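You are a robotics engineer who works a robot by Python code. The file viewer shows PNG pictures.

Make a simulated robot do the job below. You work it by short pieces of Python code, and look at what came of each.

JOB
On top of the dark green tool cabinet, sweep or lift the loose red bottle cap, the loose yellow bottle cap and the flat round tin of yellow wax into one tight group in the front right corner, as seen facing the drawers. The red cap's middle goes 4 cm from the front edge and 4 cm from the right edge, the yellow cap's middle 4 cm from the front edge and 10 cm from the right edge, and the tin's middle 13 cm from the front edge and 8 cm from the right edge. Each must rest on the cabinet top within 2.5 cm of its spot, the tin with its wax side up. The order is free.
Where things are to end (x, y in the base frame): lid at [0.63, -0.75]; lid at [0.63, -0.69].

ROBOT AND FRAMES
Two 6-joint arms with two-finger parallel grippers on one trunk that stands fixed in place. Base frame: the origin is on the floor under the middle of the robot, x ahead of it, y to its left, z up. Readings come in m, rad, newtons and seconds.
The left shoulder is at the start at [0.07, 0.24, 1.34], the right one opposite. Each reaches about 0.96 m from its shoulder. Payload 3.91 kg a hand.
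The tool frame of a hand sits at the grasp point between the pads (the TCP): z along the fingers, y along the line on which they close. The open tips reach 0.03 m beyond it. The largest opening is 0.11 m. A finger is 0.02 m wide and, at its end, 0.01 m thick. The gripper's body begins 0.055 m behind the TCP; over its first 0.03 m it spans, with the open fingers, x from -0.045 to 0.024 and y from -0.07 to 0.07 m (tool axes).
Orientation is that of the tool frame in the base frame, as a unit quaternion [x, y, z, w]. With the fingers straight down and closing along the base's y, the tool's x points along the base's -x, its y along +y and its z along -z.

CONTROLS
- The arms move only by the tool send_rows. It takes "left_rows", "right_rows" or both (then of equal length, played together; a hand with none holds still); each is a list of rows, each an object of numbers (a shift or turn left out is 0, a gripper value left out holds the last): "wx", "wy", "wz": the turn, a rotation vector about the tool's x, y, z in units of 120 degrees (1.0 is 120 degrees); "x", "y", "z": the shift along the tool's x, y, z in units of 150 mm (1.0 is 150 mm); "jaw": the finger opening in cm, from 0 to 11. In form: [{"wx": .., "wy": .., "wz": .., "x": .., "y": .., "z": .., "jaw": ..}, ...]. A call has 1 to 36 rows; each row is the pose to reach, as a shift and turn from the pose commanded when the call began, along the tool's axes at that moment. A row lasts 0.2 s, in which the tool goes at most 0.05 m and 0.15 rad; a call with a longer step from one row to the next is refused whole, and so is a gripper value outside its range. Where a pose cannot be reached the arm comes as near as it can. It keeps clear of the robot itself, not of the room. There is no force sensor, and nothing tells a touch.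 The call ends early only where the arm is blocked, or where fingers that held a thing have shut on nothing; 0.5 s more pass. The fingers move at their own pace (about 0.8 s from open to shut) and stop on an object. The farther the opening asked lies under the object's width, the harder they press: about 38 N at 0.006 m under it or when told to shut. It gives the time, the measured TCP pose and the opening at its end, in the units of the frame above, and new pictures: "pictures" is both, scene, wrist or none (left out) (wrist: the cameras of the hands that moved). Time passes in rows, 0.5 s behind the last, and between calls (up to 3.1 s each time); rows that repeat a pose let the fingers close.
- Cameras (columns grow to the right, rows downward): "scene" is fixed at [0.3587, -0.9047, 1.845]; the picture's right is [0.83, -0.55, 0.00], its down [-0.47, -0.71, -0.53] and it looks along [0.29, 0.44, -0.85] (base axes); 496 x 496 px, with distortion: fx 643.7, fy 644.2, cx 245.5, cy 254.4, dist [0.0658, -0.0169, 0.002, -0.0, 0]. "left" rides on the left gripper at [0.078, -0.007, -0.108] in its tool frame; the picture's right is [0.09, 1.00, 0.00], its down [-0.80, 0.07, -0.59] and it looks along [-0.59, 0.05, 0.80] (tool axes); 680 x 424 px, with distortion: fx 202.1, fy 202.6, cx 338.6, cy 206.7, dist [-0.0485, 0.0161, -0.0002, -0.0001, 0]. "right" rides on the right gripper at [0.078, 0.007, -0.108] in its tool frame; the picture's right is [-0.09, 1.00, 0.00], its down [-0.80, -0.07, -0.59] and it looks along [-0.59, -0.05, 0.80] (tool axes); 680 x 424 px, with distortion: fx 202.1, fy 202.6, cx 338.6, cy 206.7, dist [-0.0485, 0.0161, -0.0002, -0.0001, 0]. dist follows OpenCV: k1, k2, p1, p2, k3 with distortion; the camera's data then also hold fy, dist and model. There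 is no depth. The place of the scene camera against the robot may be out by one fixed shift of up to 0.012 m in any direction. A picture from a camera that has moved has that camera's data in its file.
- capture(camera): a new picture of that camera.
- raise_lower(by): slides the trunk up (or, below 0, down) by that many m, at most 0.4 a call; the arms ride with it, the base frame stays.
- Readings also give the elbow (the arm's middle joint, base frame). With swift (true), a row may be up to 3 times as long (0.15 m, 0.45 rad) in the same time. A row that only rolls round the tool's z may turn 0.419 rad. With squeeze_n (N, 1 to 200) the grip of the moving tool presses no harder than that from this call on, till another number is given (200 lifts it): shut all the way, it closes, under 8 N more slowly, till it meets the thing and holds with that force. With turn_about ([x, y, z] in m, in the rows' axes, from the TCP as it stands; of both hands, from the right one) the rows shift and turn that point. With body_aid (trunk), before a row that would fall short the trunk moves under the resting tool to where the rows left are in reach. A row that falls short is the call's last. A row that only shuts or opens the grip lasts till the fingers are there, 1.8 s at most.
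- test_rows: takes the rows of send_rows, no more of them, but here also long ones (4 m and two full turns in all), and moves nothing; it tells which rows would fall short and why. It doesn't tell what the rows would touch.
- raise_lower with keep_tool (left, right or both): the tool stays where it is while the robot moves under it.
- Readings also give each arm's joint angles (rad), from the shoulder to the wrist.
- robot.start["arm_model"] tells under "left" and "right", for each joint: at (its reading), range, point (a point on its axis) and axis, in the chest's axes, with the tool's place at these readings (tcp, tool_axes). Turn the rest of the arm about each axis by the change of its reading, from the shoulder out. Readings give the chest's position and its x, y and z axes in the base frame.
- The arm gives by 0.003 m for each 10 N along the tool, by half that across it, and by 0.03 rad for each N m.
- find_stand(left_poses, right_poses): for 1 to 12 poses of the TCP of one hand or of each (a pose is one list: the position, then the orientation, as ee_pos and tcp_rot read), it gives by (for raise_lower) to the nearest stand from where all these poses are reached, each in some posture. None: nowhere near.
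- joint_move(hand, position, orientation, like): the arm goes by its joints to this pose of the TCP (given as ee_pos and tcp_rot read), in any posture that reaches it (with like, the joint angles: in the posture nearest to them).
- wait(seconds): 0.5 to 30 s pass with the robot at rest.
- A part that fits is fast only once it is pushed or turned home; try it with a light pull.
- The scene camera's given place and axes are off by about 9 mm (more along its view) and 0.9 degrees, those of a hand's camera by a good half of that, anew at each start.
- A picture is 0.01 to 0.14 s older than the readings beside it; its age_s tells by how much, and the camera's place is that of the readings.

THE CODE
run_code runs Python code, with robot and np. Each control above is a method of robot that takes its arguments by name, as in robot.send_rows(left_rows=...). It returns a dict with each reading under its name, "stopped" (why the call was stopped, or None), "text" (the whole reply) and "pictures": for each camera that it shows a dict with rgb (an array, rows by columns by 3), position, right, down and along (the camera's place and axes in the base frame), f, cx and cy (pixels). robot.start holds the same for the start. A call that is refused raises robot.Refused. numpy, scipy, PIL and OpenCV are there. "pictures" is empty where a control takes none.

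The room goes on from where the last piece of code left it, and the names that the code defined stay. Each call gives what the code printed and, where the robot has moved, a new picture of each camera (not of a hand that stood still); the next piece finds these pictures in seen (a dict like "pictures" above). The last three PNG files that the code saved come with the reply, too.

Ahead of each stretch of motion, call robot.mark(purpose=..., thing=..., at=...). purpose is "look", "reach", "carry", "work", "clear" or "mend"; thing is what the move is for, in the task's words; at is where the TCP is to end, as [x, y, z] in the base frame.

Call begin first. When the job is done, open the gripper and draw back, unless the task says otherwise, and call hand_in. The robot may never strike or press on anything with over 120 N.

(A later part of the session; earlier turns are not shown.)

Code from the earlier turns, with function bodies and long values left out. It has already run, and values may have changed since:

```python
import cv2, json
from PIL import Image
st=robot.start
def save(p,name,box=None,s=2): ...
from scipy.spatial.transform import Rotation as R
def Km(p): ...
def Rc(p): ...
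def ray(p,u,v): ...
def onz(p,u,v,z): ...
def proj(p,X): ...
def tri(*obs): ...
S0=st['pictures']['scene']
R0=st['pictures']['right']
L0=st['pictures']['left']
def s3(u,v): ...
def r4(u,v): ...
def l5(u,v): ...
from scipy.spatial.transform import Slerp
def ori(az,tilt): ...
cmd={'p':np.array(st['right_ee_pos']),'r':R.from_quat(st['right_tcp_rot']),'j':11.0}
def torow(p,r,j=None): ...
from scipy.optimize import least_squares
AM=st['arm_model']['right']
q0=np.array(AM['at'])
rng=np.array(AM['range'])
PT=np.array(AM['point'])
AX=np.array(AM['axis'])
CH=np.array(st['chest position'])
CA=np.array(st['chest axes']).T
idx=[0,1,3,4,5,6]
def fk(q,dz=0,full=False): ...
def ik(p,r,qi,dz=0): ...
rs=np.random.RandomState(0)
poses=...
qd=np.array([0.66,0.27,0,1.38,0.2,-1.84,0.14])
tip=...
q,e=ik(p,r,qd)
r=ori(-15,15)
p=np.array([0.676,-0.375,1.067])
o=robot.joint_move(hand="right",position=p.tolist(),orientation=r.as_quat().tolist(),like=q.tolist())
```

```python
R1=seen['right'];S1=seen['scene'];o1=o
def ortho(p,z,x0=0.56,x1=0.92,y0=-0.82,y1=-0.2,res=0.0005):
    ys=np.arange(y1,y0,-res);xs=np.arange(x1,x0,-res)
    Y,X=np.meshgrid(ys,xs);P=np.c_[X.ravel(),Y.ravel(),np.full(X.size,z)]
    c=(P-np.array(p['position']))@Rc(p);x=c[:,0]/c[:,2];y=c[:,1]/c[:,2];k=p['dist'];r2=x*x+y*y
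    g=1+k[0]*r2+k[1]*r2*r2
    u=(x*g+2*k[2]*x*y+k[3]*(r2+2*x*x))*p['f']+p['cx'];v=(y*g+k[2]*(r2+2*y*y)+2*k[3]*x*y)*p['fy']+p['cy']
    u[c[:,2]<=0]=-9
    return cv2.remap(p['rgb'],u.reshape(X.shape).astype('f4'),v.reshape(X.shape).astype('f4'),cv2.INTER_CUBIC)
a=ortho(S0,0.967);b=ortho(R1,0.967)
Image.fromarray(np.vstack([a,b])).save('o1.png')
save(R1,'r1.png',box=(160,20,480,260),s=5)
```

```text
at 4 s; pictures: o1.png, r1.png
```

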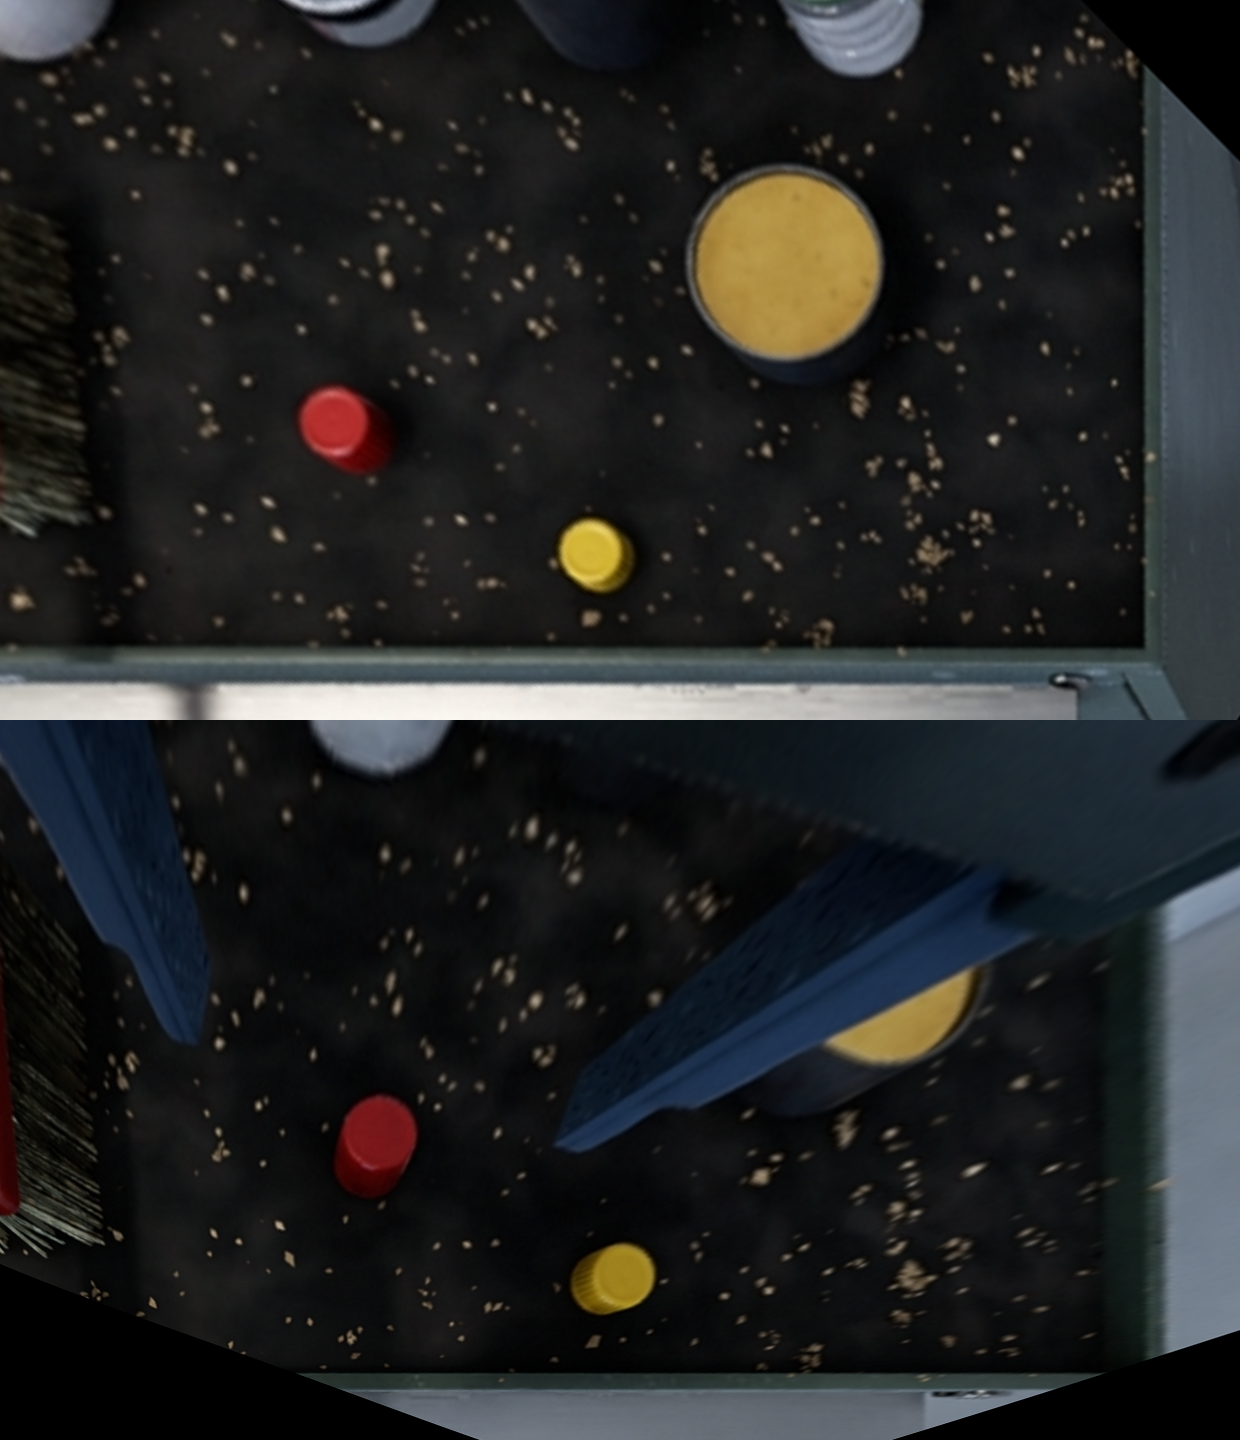

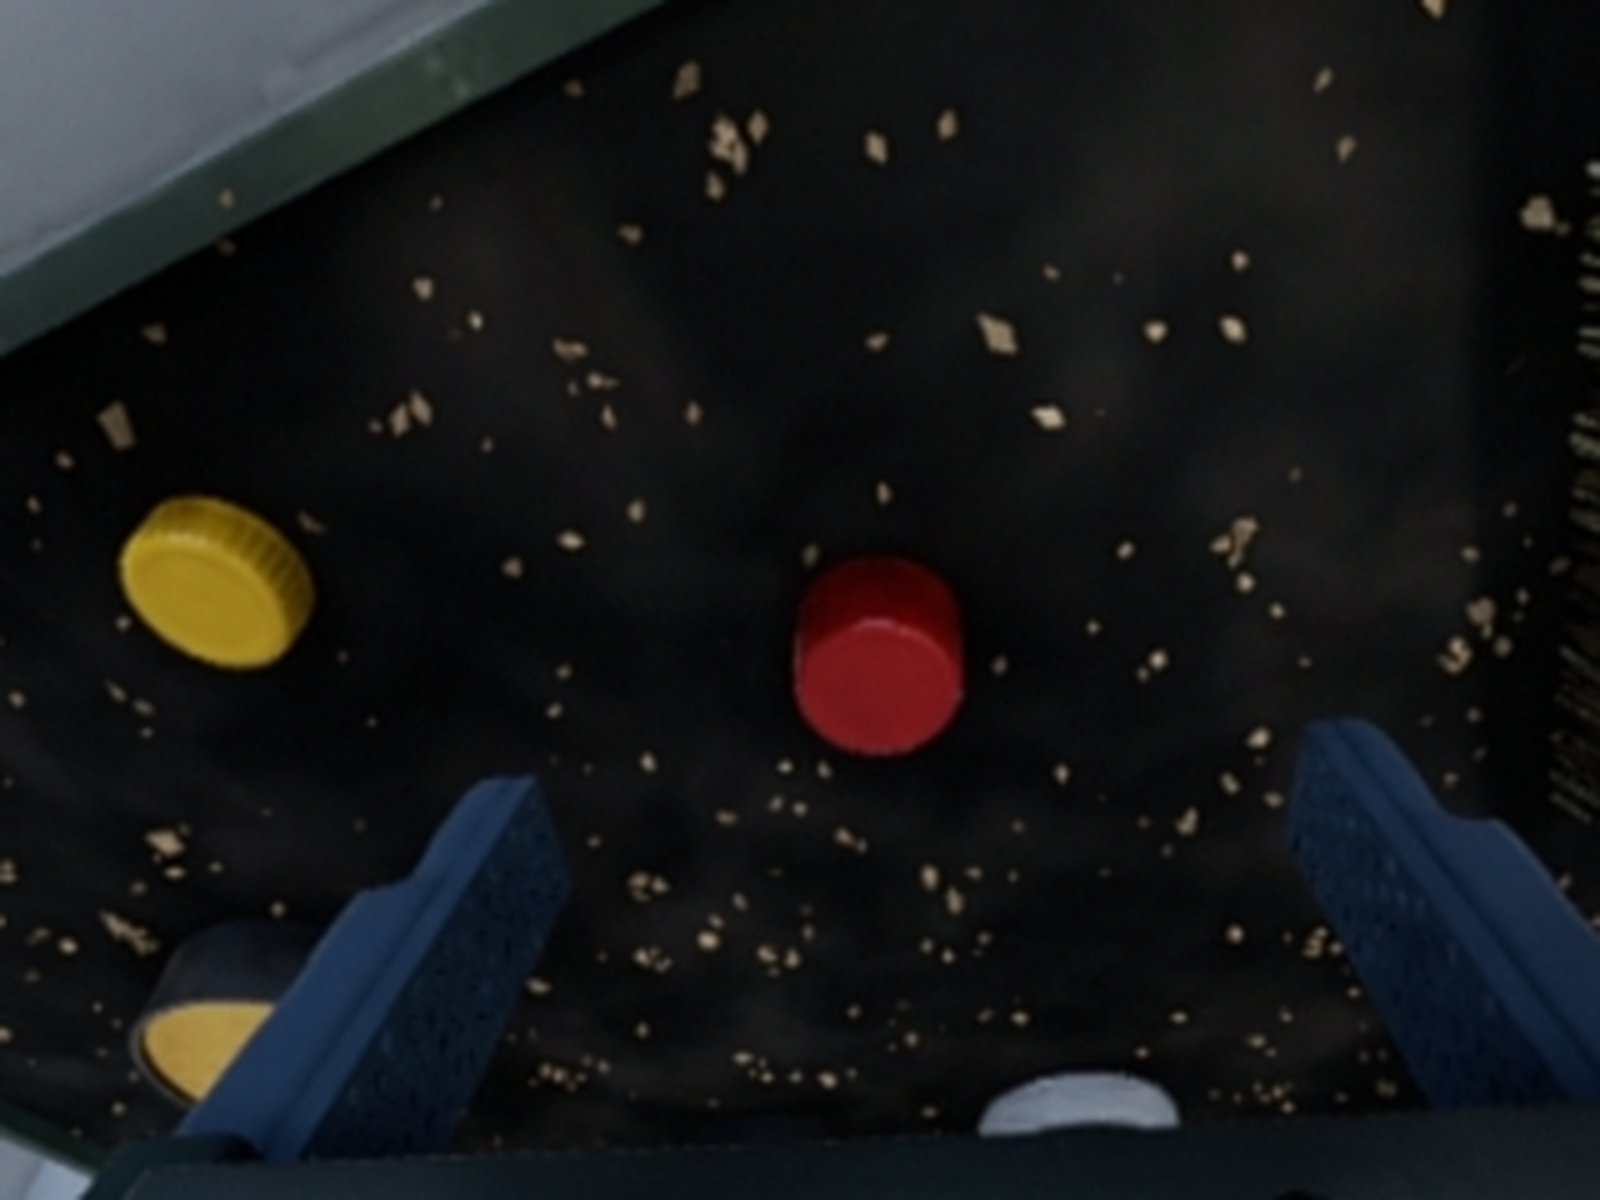

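```python
from scipy import ndimage as ni
from scipy.spatial import cKDTree
def specks(p,th=28):
    im=p['rgb'].astype(float);g=im[...,0]*.6+im[...,1]*.4
    bg=cv2.medianBlur(g.astype('u1'),15).astype(float);d=g-bg
    lab,n=ni.label((d>th)&(bg<60));out=[]
    for i,sl in enumerate(ni.find_objects(lab)):
        m=lab[sl]==i+1
        if m.sum()>60 or max(m.shape)>12: continue
        c=im[sl][m].mean(0)
        if not(c[0]>c[2]*1.05 and c[0]<c[1]*1.5): continue
        w=(d[sl]-th*.7)*m;cy,cx=ni.center_of_mass(w);out.append((cx+sl[1].start,cy+sl[0].start))
    return np.array(out)
def adj(p,x):
    Rm=Rc(p);U,_,Vt=np.linalg.svd(Rm);Rm=U@Vt
    q=dict(p);q['position']=np.array(p['position'])+Rm@x[:3];Rn=Rm@R.from_rotvec(x[3:6]).as_matrix()
    q['right'],q['down'],q['along']=Rn.T;return q
def onzs(p,uv,z):
    n=cv2.undistortPointsIter(np.array(uv,float).reshape(-1,1,2),Km(p),np.array(p['dist'],float),None,None,(3,40,1e-9))[:,0]
    d=np.c_[n,np.ones(len(n))]@Rc(p).T;o=np.array(p['position']);return o+d*((z-o[2])/d[:,2])[:,None]
def ontop(P): return (P[:,0]>0.605)&(P[:,0]<0.95)&(P[:,1]>-0.762)&(P[:,1]<-0.13)
def r5(u,v): return (160+(u+.5)/5-.5,20+(v+.5)/5-.5)
# finger tip corners in tool frame
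Rt=R.from_quat(o1['right_tcp_rot']);pt=np.array(o1['right_ee_pos'])
for uv in [(531,776),(572,880),(1303,722),(1286,830)]:
    oo,d=ray(R1,*r5(*uv));oo=Rt.inv().apply(oo-pt);d=Rt.inv().apply(d);print('tip',(oo+d*(0.03-oo[2])/d[2]).round(4))
sS=specks(S0)
def bundle(views,x0=None,rad=(0.008,0.005,0.003,0.0025)):
    sv=[specks(v) for v in views];n=len(views)
    x=np.zeros(13+6*n);x[12]=0.962
    if x0 is not None: x[:13]=x0[:13]
    for rr in rad:
        Sa=adj(S0,x[:6]);PS=onzs(Sa,sS,x[12]);ok=np.where(ontop(PS))[0];M=[]
        for k,v in enumerate(views):
            PV=onzs(adj(adj(v,x[6:12]),x[13+6*k:19+6*k]),sv[k],x[12]);d,j=cKDTree(PV).query(PS[ok]);d2,i2=cKDTree(PS[ok]).query(PV)
            m=(d<rr)&(i2[j]==np.arange(len(ok)));M.append((ok[m],j[m]))
        def f(x):
            Sa=adj(S0,x[:6]);res=[]
            for k,v in enumerate(views):
                a,b=M[k]
                if len(a)==0: continue
                res.append(((onzs(Sa,sS[a],x[12])-onzs(adj(adj(v,x[6:12]),x[13+6*k:19+6*k]),sv[k][b],x[12]))[:,:2]/0.0008).ravel())
            e=np.concatenate(res);e=np.sign(e)*np.sqrt(np.log1p(e*e/2)*2)
            pr=np.r_[x[:3]/0.009,x[3:6]/0.01,x[6:9]/0.003,x[9:12]/0.006,(x[13:].reshape(-1,6)/np.array([.0007]*3+[.002]*3)).ravel()]
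            return np.r_[e,pr]
        s=least_squares(f,x,x_scale=0.003);x=s.x
        print(rr,[len(m[0]) for m in M],'z',round(x[12],4),'rms',np.sqrt(np.mean(s.fun**2)).round(2))
    print('scene',x[:6].round(4),'hand',x[6:12].round(4));print('sd',np.sqrt(np.diag(np.linalg.inv(s.jac.T@s.jac)))[:13].round(4))
    return x
X=bundle([R0,R1])
```

```text
tip [ 0.0105 -0.0556  0.03  ]
tip [-0.0087 -0.0546  0.03  ]
tip [0.0089 0.0614 0.03  ]
tip [-0.0097  0.0614  0.03  ]
0.008 [45, 125] z 0.9712 rms 1.47
0.005 [48, 139] z 0.9684 rms 0.98
0.003 [49, 171] z 0.9669 rms 0.71
0.0025 [48, 163] z 0.9664 rms 0.64
scene [ 0.0038 -0.0005  0.0044 -0.0065  0.0003 -0.0008] hand [ 0.0005  0.0011  0.0011 -0.0018 -0.0115 -0.0135]
sd [0.003  0.0036 0.0035 0.002  0.0024 0.0031 0.0028 0.0029 0.0026 0.0019
 0.0025 0.0027 0.0035]
at 4 s; pictures: none, as the robot has not moved
```

```python
def tips(Ra,o,uvs,z):
    Rt=R.from_quat(o['right_tcp_rot']);pt=np.array(o['right_ee_pos'])
    for uv in uvs:
        oo,d=ray(Ra,*uv);oo=Rt.inv().apply(oo-pt);d=Rt.inv().apply(d);print('tip',(oo+d*(z-oo[2])/d[2]).round(4))
Ra=adj(R1,X[6:12]);Sa=adj(S0,X[:6])
TU=[r5(*uv) for uv in [(531,776),(572,880),(1303,722),(1286,830)]]
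tips(Ra,o1,TU,0.03);tips(Ra,o1,TU,0.025)
Rb=adj(Ra,X[19:25])
def s7(u,v): return (215+(u+.5)/7-.5,185+(v+.5)/7-.5)
print('red top',tri((Sa,*s7(198,165)),(Rb,*r5(879,688))))
print('yel top',tri((Sa,*s7(271,682)),(Rb,*r5(207,598))))
def hull_pts(p,mask):
    m=cv2.resize(mask.astype('f4'),None,fx=4,fy=4,interpolation=cv2.INTER_LINEAR)>0.5
    c=max(cv2.findContours(m.astype('u1'),cv2.RETR_EXTERNAL,cv2.CHAIN_APPROX_NONE)[0],key=len)[:,0]
    return (c[::4]+.5)/4-.5
def colmask(p,kind,P,rad=40):
    im=p['rgb'].astype(float);r_,g_,b_=im[...,0],im[...,1],im[...,2]
    m=(r_>2.0*g_+8)&(r_>35) if kind=='red' else (r_>b_*2+20)&(g_>b_*1.7+15)&(r_>55)
    u,v=proj(p,P)[0];lab,n=ni.label(ni.binary_fill_holes(ni.binary_closing(m)));return lab==lab[int(round(v)),int(round(u))]
def fitcyl(obs,x0,zb):
    th=np.linspace(0,2*np.pi,72,endpoint=False)
    def f(x):
        ring=np.c_[x[0]+x[2]*np.cos(th),x[1]+x[2]*np.sin(th)]
        P=np.r_[np.c_[ring,np.full(72,zb)],np.c_[ring,np.full(72,zb+x[3])]];e=[]
        for p,pts in obs:
            h=cv2.convexHull(proj(p,P).astype('f4'));e+=[cv2.pointPolygonTest(h,(float(a),float(b)),True) for a,b in pts]
        return np.array(e)
    s=least_squares(f,x0,diff_step=1e-3,x_scale=0.001,loss='soft_l1',f_scale=0.5);return s.x.round(4),np.sqrt(np.mean(s.fun**2)).round(2)
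ZT=X[12]
for kind,P in (('red',[0.697,-0.385,0.98]),('yellow',[0.639,-0.502,0.974])):
    obs=[(p,hull_pts(p,colmask(p,kind,P))) for p in (Sa,Rb)]
    print(kind,fitcyl(obs,[P[0],P[1],0.016,0.018],ZT))
print('FR corner',tri((Sa,*s3(1015,1372)),(adj(adj(R0,X[6:12]),X[13:19]),*r4(128,558))))
print('FL corner',tri((Sa,*s3(316,402)),(adj(adj(R0,X[6:12]),X[13:19]),*r4(1436,484))))
print('inner FR',onz(Sa,*s3(1016,1347),0.978))
```

```text
tip [ 0.0083 -0.0578  0.03  ]
tip [-0.0111 -0.0567  0.03  ]
tip [0.0081 0.0591 0.03  ]
tip [-0.0104  0.0592  0.03  ]
tip [ 0.0107 -0.0555  0.025 ]
tip [-0.0079 -0.0544  0.025 ]
tip [0.0105 0.0572 0.025 ]
tip [-0.0073  0.0573  0.025 ]
red top (array([ 0.70081242, -0.38777815,  0.98627843]), [0.0002, 0.0002])
yel top (array([ 0.64067248, -0.50764717,  0.97713818]), [0.0005, 0.0005])
red (array([ 0.7006, -0.3879,  0.0171,  0.0209]), np.float64(0.7))
yellow (array([ 0.6405, -0.5076,  0.0155,  0.0119]), np.float64(0.4))
FR corner (array([ 0.58956014, -0.78569423,  0.9740878 ]), [0.0011, 0.0011])
FL corner (array([ 0.59040183, -0.10988998,  0.974697  ]), [0.0005, 0.0005])
inner FR [ 0.59447772 -0.77854672  0.978     ]
at 4 s; pictures: none, as the robot has not moved
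```

```python
def ease(n): 
    s=np.arange(1,n+1)/n; return 0.5-0.5*np.cos(np.pi*s)
def line(p,r,n,j=None,frm=None):
    p0,r0,j0=frm if frm else (cmd['p'],cmd['r'],cmd['j'])
    sl=Slerp([0,1],R.concatenate([r0,r]));j=j0 if j is None else j
    return [(p0+(np.array(p)-p0)*s,sl(min(s,1.0)),j) for s in ease(n)]
def go(path,test=False,**kw):
    rows=[torow(*w) for w in path]
    t=robot.test_rows(right_rows=rows)['text']
    if test or 'every row is in reach' not in t: print('TEST',len(rows),t); return None
    o=robot.send_rows(right_rows=rows,**kw)
    cmd['p'],cmd['r'],cmd['j']=np.array(path[-1][0]),path[-1][1],path[-1][2]
    print('stopped',o['stopped'],'t',o['t'],'pos',o['right_ee_pos'],'cmd',cmd['p'].round(4),'rot err',np.degrees((R.from_quat(o['right_tcp_rot'])*cmd['r'].inv()).magnitude()).round(2),'gap',o['right_finger_gap'],'q',o['right_joint angles'],'chest',o['chest position'])
    return o
r=ori(-15,15);pg=np.array([0.7006,-0.388,ZT+0.0135])-r.apply([0,0,0.024])
robot.mark(purpose="reach",thing="red bottle cap",at=pg.tolist())
o2=go(line(pg,r,6,j=5.6)+[(pg,r,0.0)],squeeze_n=15)
```

```text
stopped None t 8.6 pos [0.6952, -0.3869, 1.0033] cmd [ 0.6946 -0.3864  1.003 ] rot err 0.33 gap 0.0339 q [0.635, 0.284, 0.0, 1.428, 0.204, -1.813, 0.194] chest [0.0045, 0.0008, 1.3395]
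at 9 s; pictures: scene, right
```

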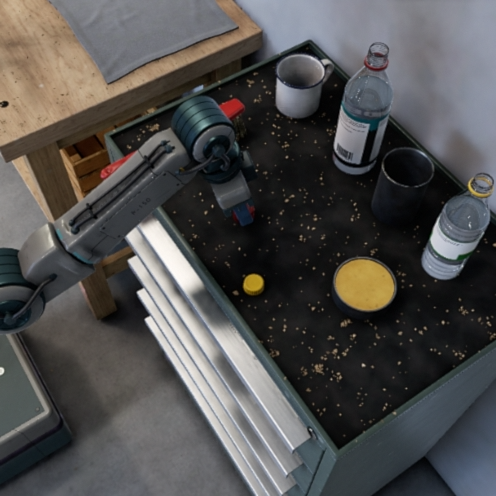

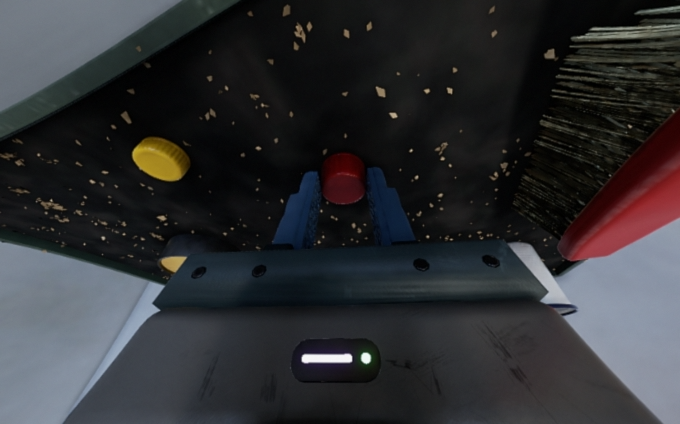

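```python
R2=seen['right'];S2=seen['scene']
c=robot.capture(camera='right');print(c['text']);R2=c['pictures']['right']
save(R2,'r2.png',box=(270,130,420,250),s=8)
save(S2,'s2.png',box=(205,170,285,250),s=10)
X=bundle([R0,R1,R2],X,rad=(0.004,0.003,0.002))
Sa=adj(S0,X[:6]);Rb=adj(adj(R2,X[6:12]),X[25:31])
for kind,P in (('red',[0.70,-0.388,0.98]),('yellow',[0.64,-0.507,0.974])):
    obs=[(p,hull_pts(p,colmask(p,kind,P))) for p in (Rb,)]
    print(kind,fitcyl(obs,[P[0],P[1],0.016,0.018],X[12]))
```

```text
taken
0.004 [49, 176, 129] z 0.966 rms 0.75
0.003 [49, 170, 127] z 0.9656 rms 0.69
0.002 [46, 156, 122] z 0.9652 rms 0.6
scene [ 0.0034 -0.0009  0.0032 -0.0069  0.0013 -0.0011] hand [ 0.0007  0.001   0.0015 -0.0018 -0.0111 -0.0128]
sd [0.0029 0.0033 0.0032 0.0016 0.0022 0.0028 0.0027 0.0028 0.0026 0.0014
 0.0024 0.0024 0.0032]
red (array([ 0.6989, -0.3864,  0.0138,  0.0255]), np.float64(0.78))
yellow (array([ 0.6411, -0.5075,  0.0153,  0.012 ]), np.float64(0.71))
at 9 s; pictures: r2.png, s2.png
```

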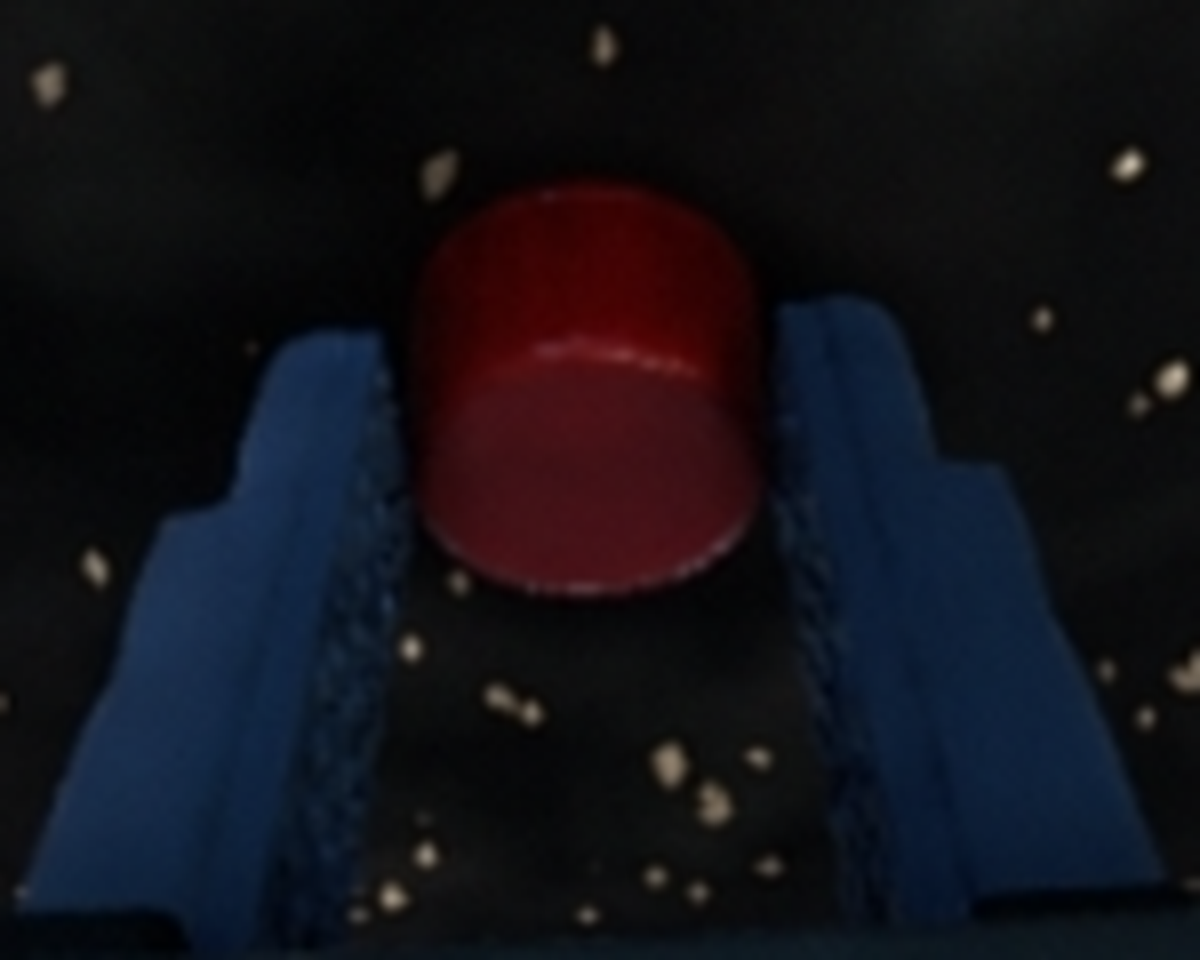

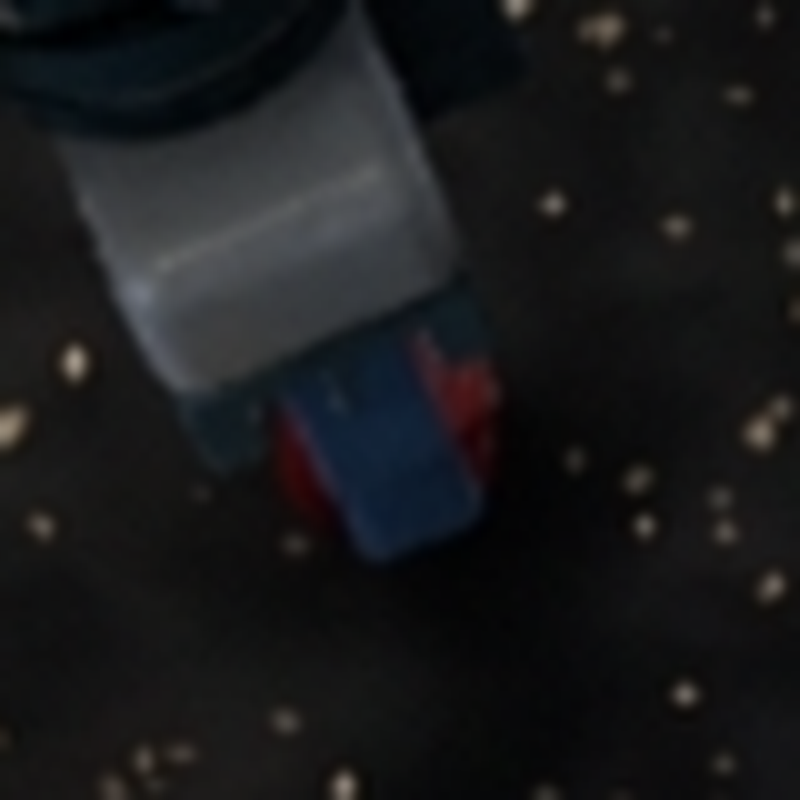

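```python
def arc(p,r,h,n,j=None,frm=None,jfrom=0.0,endvert=True):
    p0,r0,j0=frm if frm else (cmd['p'],cmd['r'],cmd['j']);p=np.array(p);j=j0 if j is None else j
    zt=max(p0[2],p[2])+h
    a=np.r_[p0[:2],zt];b=np.r_[p[:2],zt]
    C=np.array([p0,a,a+(b-a)*0.1,a+(b-a)*0.9,b,p]) 
    from math import comb
    t=np.linspace(0,1,600);m=len(C)-1
    B=sum(comb(m,i)*((t**i)*(1-t)**(m-i))[:,None]*C[i] for i in range(m+1))
    L=np.r_[0,np.cumsum(np.linalg.norm(np.diff(B,axis=0),axis=1))];sl=Slerp([0,1],R.concatenate([r0,r]));out=[]
    for s in ease(n):
        q=np.array([np.interp(s*L[-1],L,B[:,k]) for k in range(3)])
        f=min(1,np.linalg.norm((q-p0)[:2])/np.linalg.norm((p-p0)[:2]))
        out.append((q,sl(f),j if s>=jfrom else j0))
    return out
r=ori(-40,15);pp=np.array([0.632,-0.745,ZT+0.0135])-r.apply([0,0,0.024])
robot.mark(purpose="carry",thing="red bottle cap",at=pp.tolist())
path=arc(pp,r,0.055,18)
print(np.array([w[0] for w in path]).round(3))
o3=go(path)
```

```text
[[ 0.695 -0.386  1.006]
 [ 0.694 -0.387  1.015]
 [ 0.693 -0.394  1.029]
 [ 0.69  -0.411  1.039]
 [ 0.685 -0.435  1.046]
 [ 0.68  -0.463  1.05 ]
 [ 0.674 -0.495  1.053]
 [ 0.668 -0.529  1.054]
 [ 0.661 -0.564  1.055]
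 [ 0.654 -0.599  1.054]
 [ 0.648 -0.632  1.053]
 [ 0.642 -0.664  1.05 ]
 [ 0.636 -0.693  1.046]
 [ 0.632 -0.716  1.039]
 [ 0.629 -0.733  1.029]
 [ 0.627 -0.74   1.015]
 [ 0.627 -0.741  1.006]
 [ 0.627 -0.741  1.003]]
stopped None t 12.5 pos [0.6276, -0.7418, 1.0026] cmd [ 0.6272 -0.741   1.003 ] rot err 0.22 gap 0.034 q [0.731, 0.799, 0.0, 0.878, 0.518, -1.496, 0.209] chest [0.0039, -0.0015, 1.3387]
at 13 s; pictures: scene, right
```

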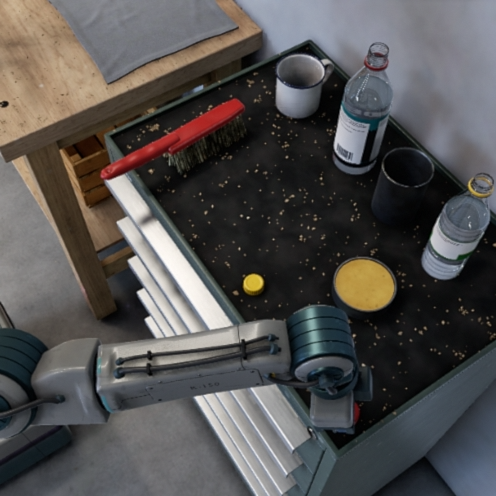

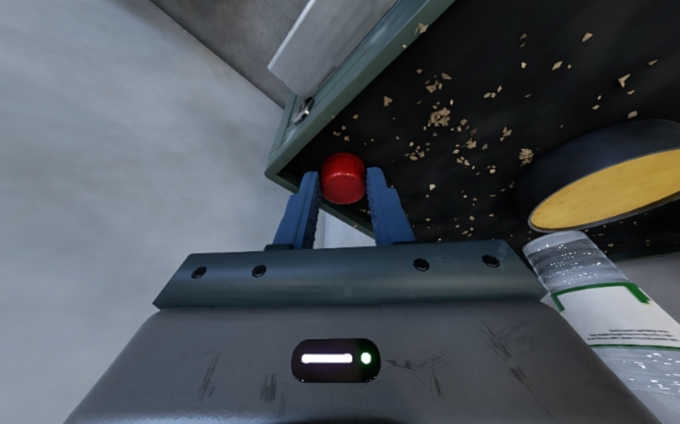

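```python
R3=seen['right'];S3=seen['scene']
save(R3,'r3.png',box=(240,100,440,260),s=7)
X=bundle([R0,R1,R2,R3],X,rad=(0.004,0.003,0.002))
Sa=adj(S0,X[:6]);V=[adj(adj(v,X[6:12]),X[13+6*k:19+6*k]) for k,v in enumerate([R0,R1,R2,R3])]
a=ortho(Sa,X[12]+0.009,x0=0.56,x1=0.86,y0=-0.82,y1=-0.52);b=ortho(V[3],X[12]+0.009,x0=0.56,x1=0.86,y0=-0.82,y1=-0.52)
Image.fromarray(np.hstack([a,b])).save('o3.png')
def r8(u,v): return (270+(u+.5)/8-.5,130+(v+.5)/8-.5)
tips(V[2],o2,[r8(380,332),r8(780,303)],0.03);tips(V[2],o2,[r8(380,332),r8(780,303)],0.025)
save(R3,'r3b.png',box=(500,100,680,260),s=7)
```

```text
0.004 [49, 176, 134, 63] z 0.9669 rms 0.74
0.003 [49, 172, 130, 62] z 0.9667 rms 0.68
0.002 [46, 158, 123, 59] z 0.9665 rms 0.58
scene [ 0.0053 -0.0021  0.0058 -0.0069  0.0015 -0.001 ] hand [ 0.0005  0.0034  0.003  -0.0025 -0.0114 -0.0127]
sd [0.0019 0.0028 0.0023 0.0015 0.0019 0.0022 0.0018 0.002  0.0023 0.0013
 0.002  0.002  0.0028]
tip [ 0.0055 -0.0182  0.03  ]
tip [0.0055 0.0196 0.03  ]
tip [ 0.0079 -0.0173  0.025 ]
tip [0.008  0.0191 0.025 ]
at 13 s; pictures: r3.png, o3.png, r3b.png
```

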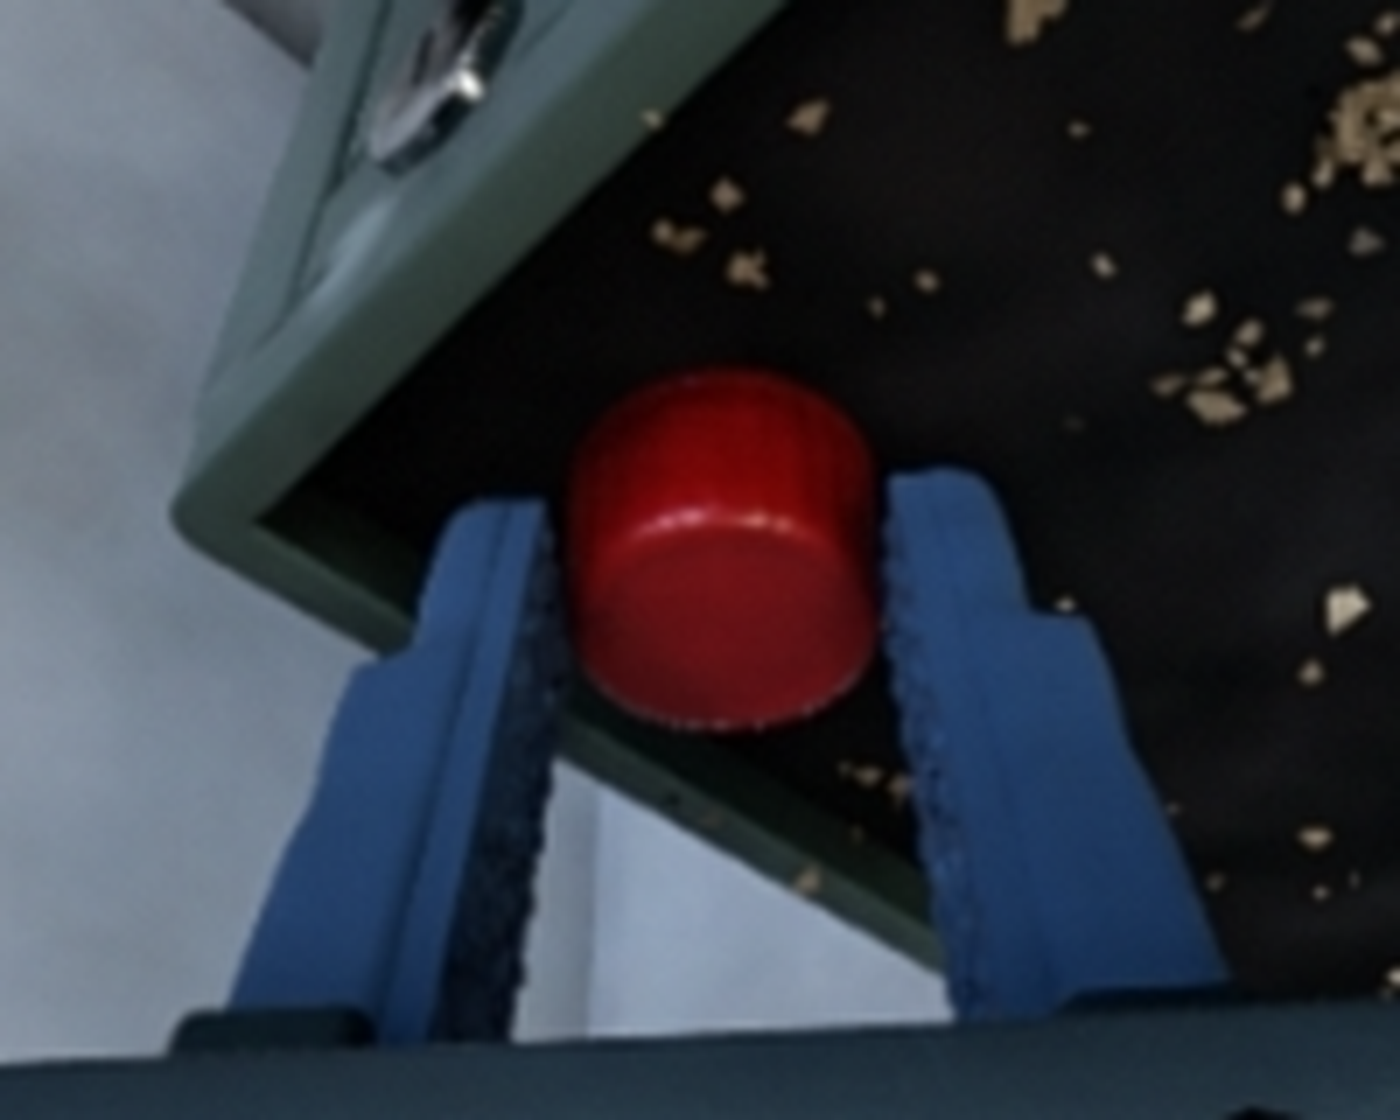

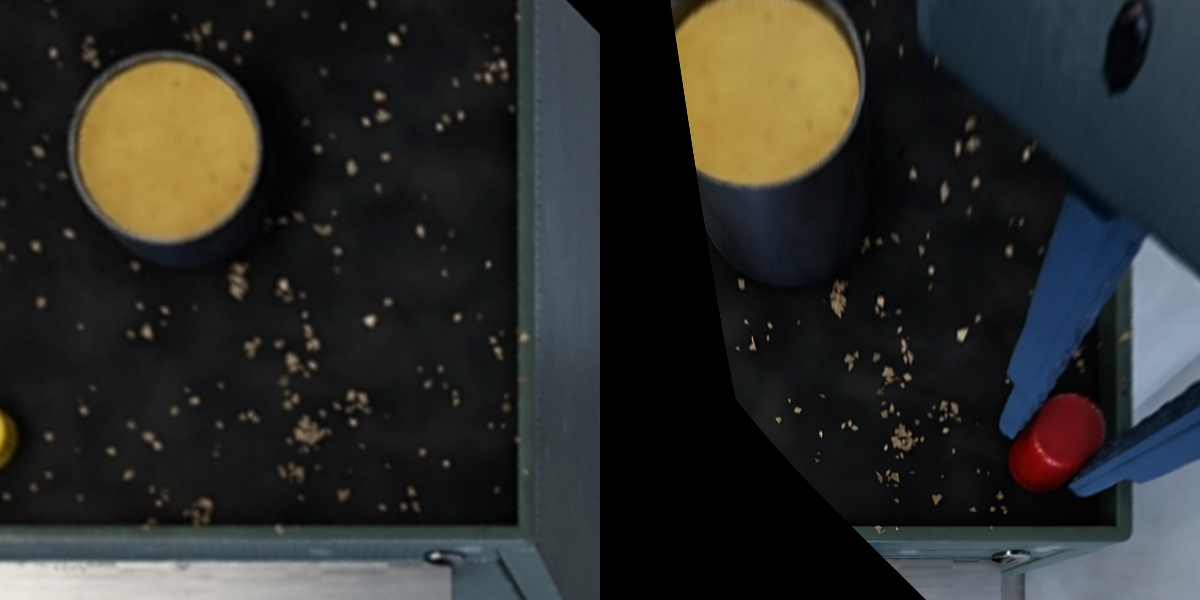

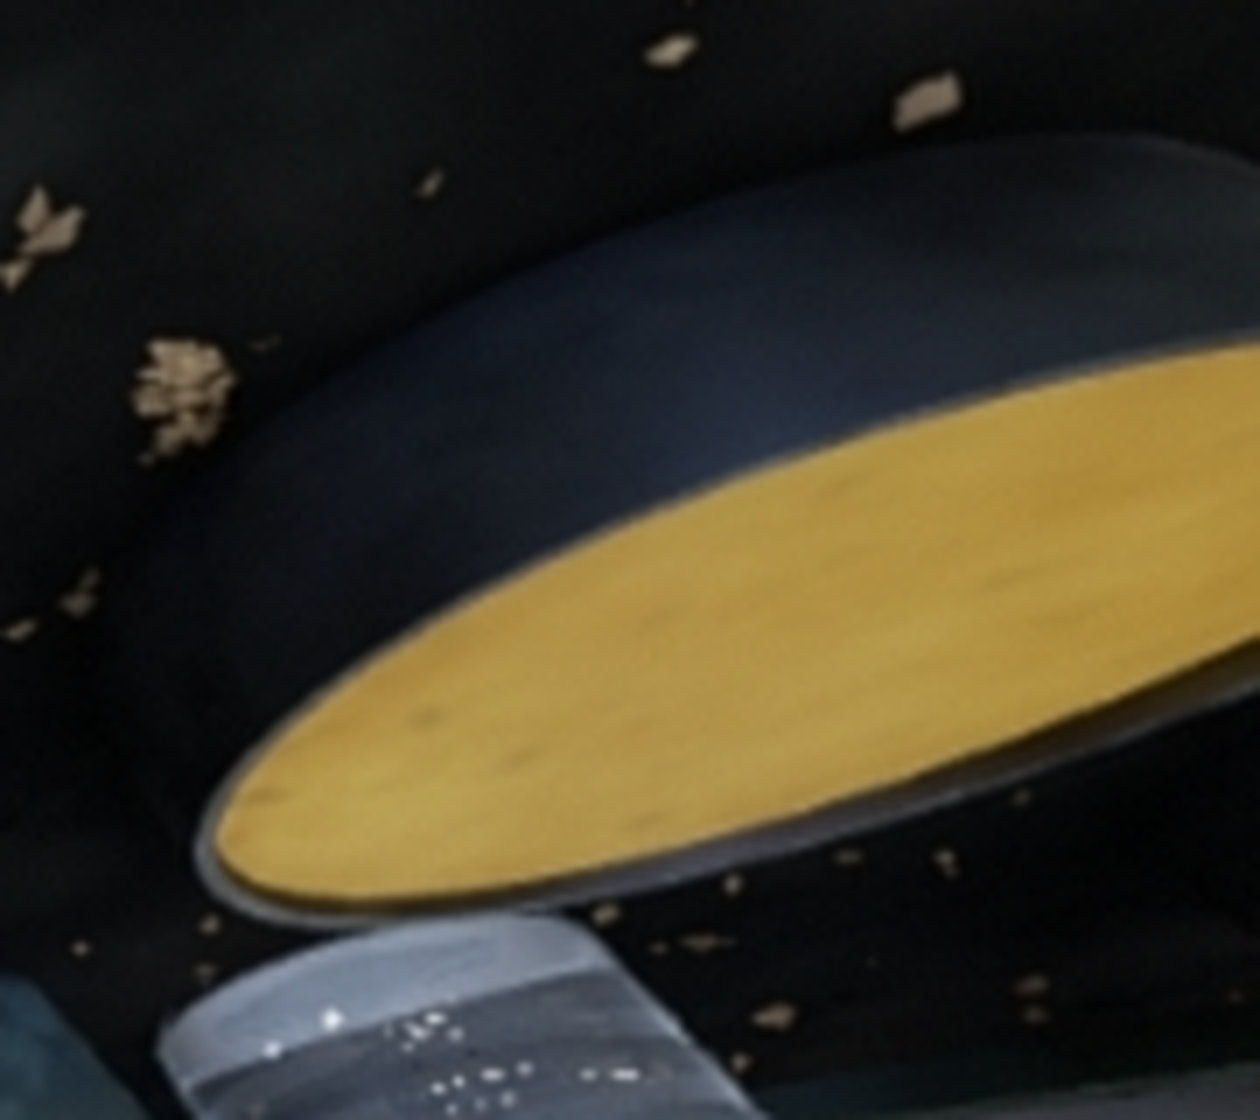

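```python
ZT=X[12]
P=[0.64,-0.507,0.974]
obs=[(p,hull_pts(p,colmask(p,'yellow',P))) for p in (Sa,V[1],V[2])]
print('yellow',fitcyl(obs,[P[0],P[1],0.016,0.012],ZT))
for z in (0.03,0.025):
    tips(adj(R1,X[6:12]),o1,TU,z);tips(adj(R2,X[6:12]),o2,[r8(380,332),r8(780,303)],z)
Rt=R.from_quat(o2['right_tcp_rot']);pt=np.array(o2['right_ee_pos'])
for u,v in [(378,562),(478,527)]:
    oo,d=ray(Sa,205+(u+.5)/10-.5,170+(v+.5)/10-.5);oo=Rt.inv().apply(oo-pt);d=Rt.inv().apply(d);print('scene tip',(oo+d*(-0.026-oo[1])/d[1]).round(4))
def b7(u,v): return (500+(u+.5)/7-.5,100+(v+.5)/7-.5)
rimR=[b7(*a) for a in [(195,850),(222,903),(330,928),(600,895),(800,845),(1000,785),(1200,715),(240,765),(400,635),(600,528),(800,448),(1000,385),(1200,338)]]
rimS=[s7(*a) for a in [(828,680),(1030,501),(1273,710),(1070,889),(885,560),(1200,570),(1215,840),(900,822)]]
botR=[b7(*a) for a in [(400,325),(600,238),(800,175),(1080,132)]]
def f(x):
    e=[]
    for p,uv,z in ((V[3],rimR,ZT+x[3]),(Sa,rimS,ZT+x[3])):
        e+=list(np.linalg.norm(onzs(p,uv,z)[:,:2]-x[:2],axis=1)-x[2])
    return np.array(e)
s=least_squares(f,[0.77,-0.61,0.047,0.03]);print('tin',s.x.round(4),s.fun.round(4));TIN=s.x
print('bottom radius',np.linalg.norm(onzs(V[3],botR,ZT)[:,:2]-TIN[:2],axis=1))
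```

```text
yellow (array([ 0.6434, -0.508 ,  0.0154,  0.0119]), np.float64(0.6))
tip [ 0.0053 -0.0579  0.03  ]
tip [-0.014  -0.0568  0.03  ]
tip [0.005 0.059 0.03 ]
tip [-0.0135  0.059   0.03  ]
tip [ 0.0055 -0.018   0.03  ]
tip [0.0056 0.0196 0.03  ]
tip [ 0.0077 -0.0556  0.025 ]
tip [-0.0109 -0.0545  0.025 ]
tip [0.0075 0.057  0.025 ]
tip [-0.0103  0.0571  0.025 ]
tip [ 0.0079 -0.0171  0.025 ]
tip [0.008  0.0192 0.025 ]
scene tip [ 0.0077 -0.026   0.0243]
scene tip [-0.0094 -0.026   0.0267]
tin [ 0.7769 -0.6093  0.0467  0.0281] [-0.0003  0.     -0.0001 -0.0011 -0.0009  0.0002  0.001  -0.0005 -0.0003
 -0.0003 -0.0003 -0.0001  0.      0.0005  0.0007  0.0006  0.0008 -0.0009
 -0.0003  0.0008  0.0003]
bottom radius [0.04882086 0.04750329 0.04692402 0.04679524]
at 13 s; pictures: none, as the robot has not moved
```

```python
robot.mark(purpose="clear",thing="red bottle cap",at=cmd['p'].tolist())
o=go([(cmd['p'],cmd['r'],4.8)])
r=ori(-25,12);pg=np.array([0.6425,-0.508,0])-r.apply([0,0,0.023]);pg[2]=ZT+0.030
robot.mark(purpose="reach",thing="yellow bottle cap",at=pg.tolist())
o4=go(arc(pg,r,0.055,15)+[(pg,r,0.0)])
```

```text
stopped None t 14.1 pos [0.6287, -0.7401, 1.0023] cmd [ 0.6272 -0.741   1.003 ] rot err 0.2 gap 0.0475 q [0.73, 0.798, 0.0, 0.881, 0.518, -1.497, 0.213] chest [0.004, -0.0015, 1.3386]
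stopped None t 19.7 pos [0.6375, -0.5062, 0.9981] cmd [ 0.6382 -0.506   0.9965] rot err 0.25 gap 0.0305 q [0.541, 0.552, 0.0, 1.443, 0.443, -1.808, 0.339] chest [0.0031, 0.0006, 1.3396]
at 20 s; pictures: scene, right
```

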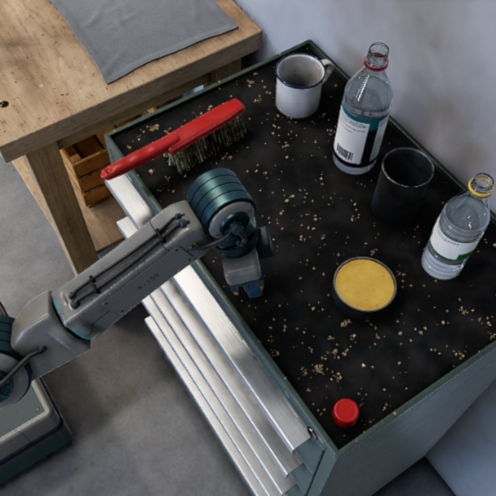

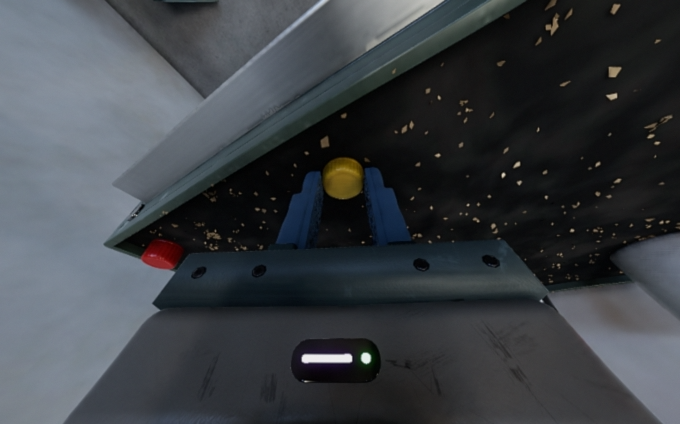

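```python
R4=seen['right'];S4=seen['scene']
save(R4,'r4.png',box=(270,130,420,250),s=8)
X=bundle([R0,R1,R2,R3,R4],X,rad=(0.004,0.003,0.002))
Sa=adj(S4,X[:6]);V=[adj(adj(v,X[6:12]),X[13+6*k:19+6*k]) for k,v in enumerate([R0,R1,R2,R3,R4])]
print(X[13:].reshape(-1,6).round(4))
P=[0.632,-0.745,0.98]
print('red',fitcyl([(p,hull_pts(p,colmask(p,'red',P))) for p in (Sa,V[4])],[P[0],P[1],0.016,0.02],X[12]))
P=[0.642,-0.508,0.974]
print('yel',fitcyl([(p,hull_pts(p,colmask(p,'yellow',P))) for p in (V[4],)],[P[0],P[1],0.016,0.012],X[12]))
```

```text
0.004 [49, 178, 135, 63, 117] z 0.9669 rms 0.73
0.003 [49, 172, 128, 62, 115] z 0.9666 rms 0.67
0.002 [46, 159, 121, 59, 107] z 0.9663 rms 0.57
scene [ 0.0055 -0.0027  0.0058 -0.0075  0.0016 -0.0007] hand [ 0.0004  0.0033  0.0032 -0.0032 -0.0116 -0.0129]
sd [0.0018 0.0027 0.0023 0.0014 0.0019 0.0022 0.0018 0.002  0.0023 0.0012
 0.002  0.0019 0.0028]
[[ 0.0002 -0.0003  0.0004  0.001  -0.0012 -0.001 ]
 [ 0.0005 -0.0001  0.0006  0.0001 -0.0007 -0.001 ]
 [-0.0002  0.0001 -0.0003 -0.      0.0011  0.0014]
 [-0.      0.0005 -0.0001 -0.0008 -0.0005 -0.    ]
 [-0.0005  0.     -0.0004 -0.0007  0.0001 -0.0008]]
red (array([ 0.6354, -0.7445,  0.0173,  0.0197]), np.float64(0.6))
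yel (array([ 0.643 , -0.5052,  0.0134,  0.0141]), np.float64(0.7))
at 20 s; pictures: r4.png
```

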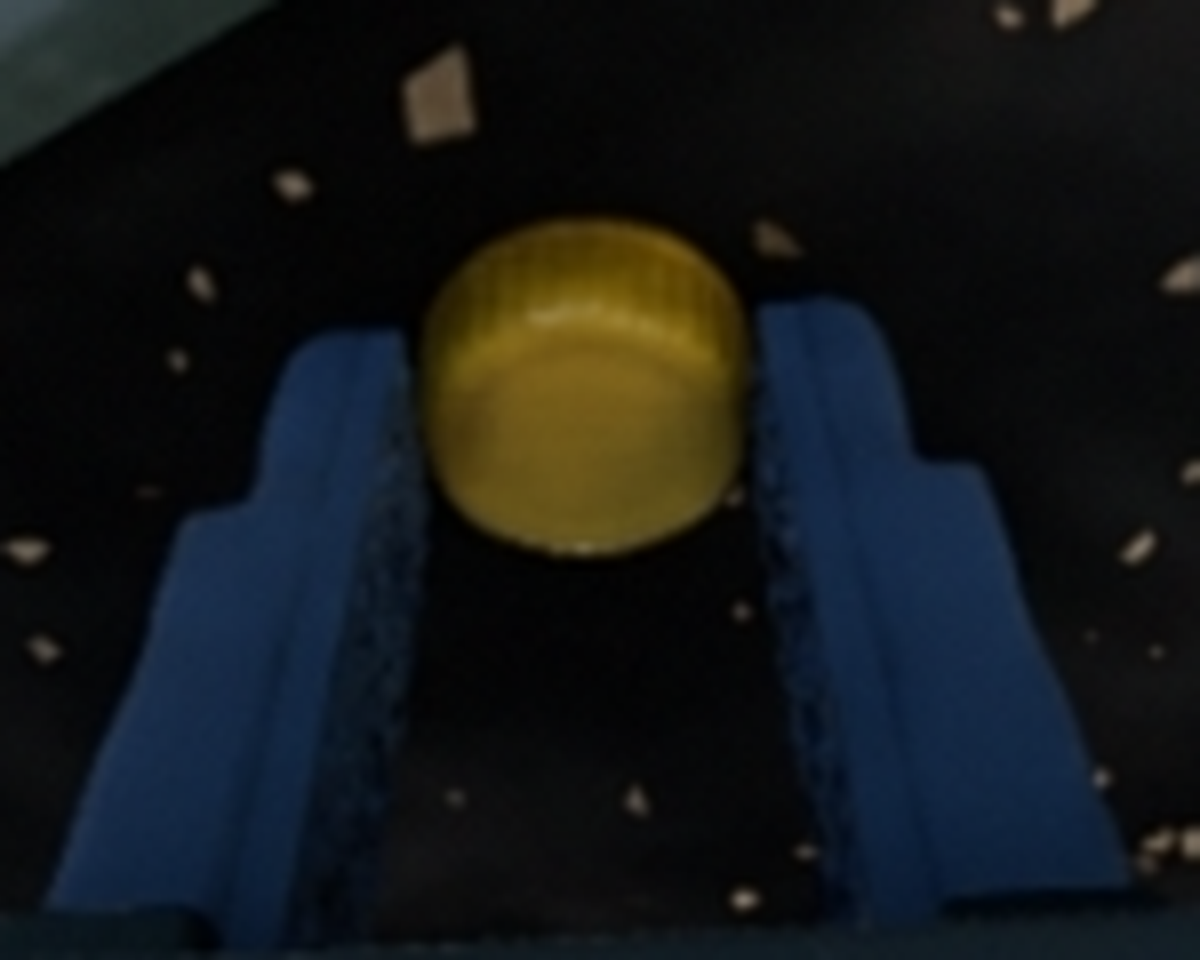

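```python
r=ori(-35,12);pp=np.array([0.630,-0.687,0])-r.apply([0,0,0.023]);pp[2]=0.9975
robot.mark(purpose="carry",thing="yellow bottle cap",at=pp.tolist())
o5=go(arc(pp,r,0.04,12))
```

```text
stopped None t 22.5 pos [0.625, -0.6865, 0.9979] cmd [ 0.6261 -0.6843  0.9975] rot err 0.23 gap 0.0305 q [0.649, 0.768, 0.0, 1.047, 0.557, -1.606, 0.239] chest [0.003, 0.0001, 1.3397]
at 23 s; pictures: scene, right
```

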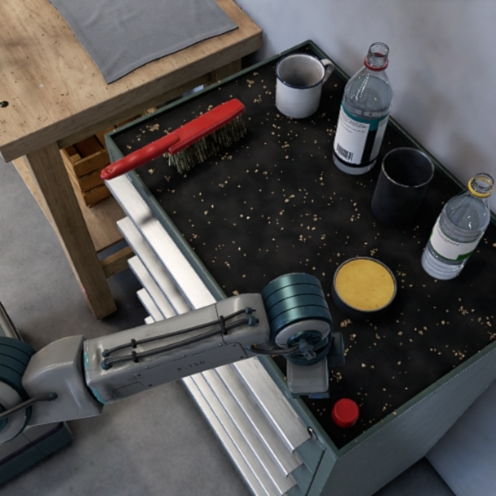

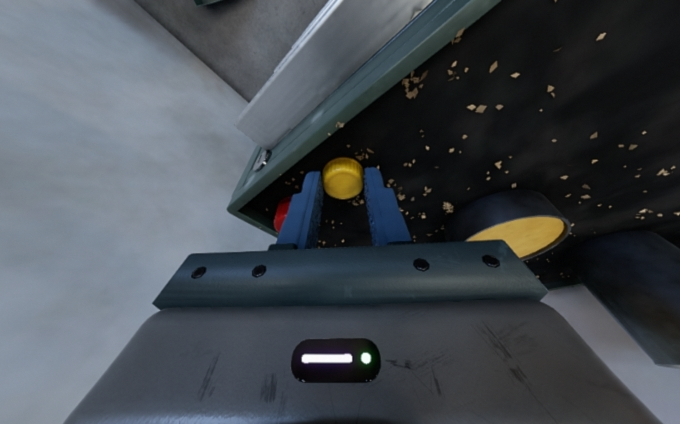

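```python
R5=seen['right']
robot.mark(purpose="clear",thing="yellow bottle cap",at=cmd['p'].tolist())
o=go([(cmd['p'],cmd['r'],4.2)])
rt=ori(-28,21);pgt=np.array([0.776,-0.6095,0])-rt.apply([0,0,0.016]);pgt[2]=ZT+0.033
robot.mark(purpose="reach",thing="tin of yellow wax",at=pgt.tolist())
path=arc(pgt+[0,0,0.045],rt,0.02,11,j=11.0,jfrom=0.25)
print([(w[0].round(3).tolist(),w[2]) for w in path])
o6=go(path)
```

```text
stopped None t 23.9 pos [0.6252, -0.6845, 0.9967] cmd [ 0.6261 -0.6843  0.9975] rot err 0.23 gap 0.0415 q [0.648, 0.768, 0.0, 1.049, 0.557, -1.606, 0.241] chest [0.0041, 0.0001, 1.3386]
[([0.626, -0.684, 1.002], 4.2), ([0.627, -0.684, 1.014], 4.2), ([0.631, -0.682, 1.033], 4.2), ([0.647, -0.673, 1.051], 11.0), ([0.671, -0.66, 1.059], 11.0), ([0.698, -0.646, 1.062], 11.0), ([0.723, -0.632, 1.062], 11.0), ([0.746, -0.62, 1.061], 11.0), ([0.763, -0.611, 1.057], 11.0), ([0.771, -0.607, 1.049], 11.0), ([0.771, -0.607, 1.044], 11.0)]
stopped None t 26.7 pos [0.7713, -0.6057, 1.0432] cmd [ 0.7709 -0.6068  1.0445] rot err 0.1 gap 0.1102 q [0.983, 0.513, 0.0, 0.771, 0.241, -1.44, 0.115] chest [0.0044, 0.0006, 1.3386]
at 27 s; pictures: scene, right
```

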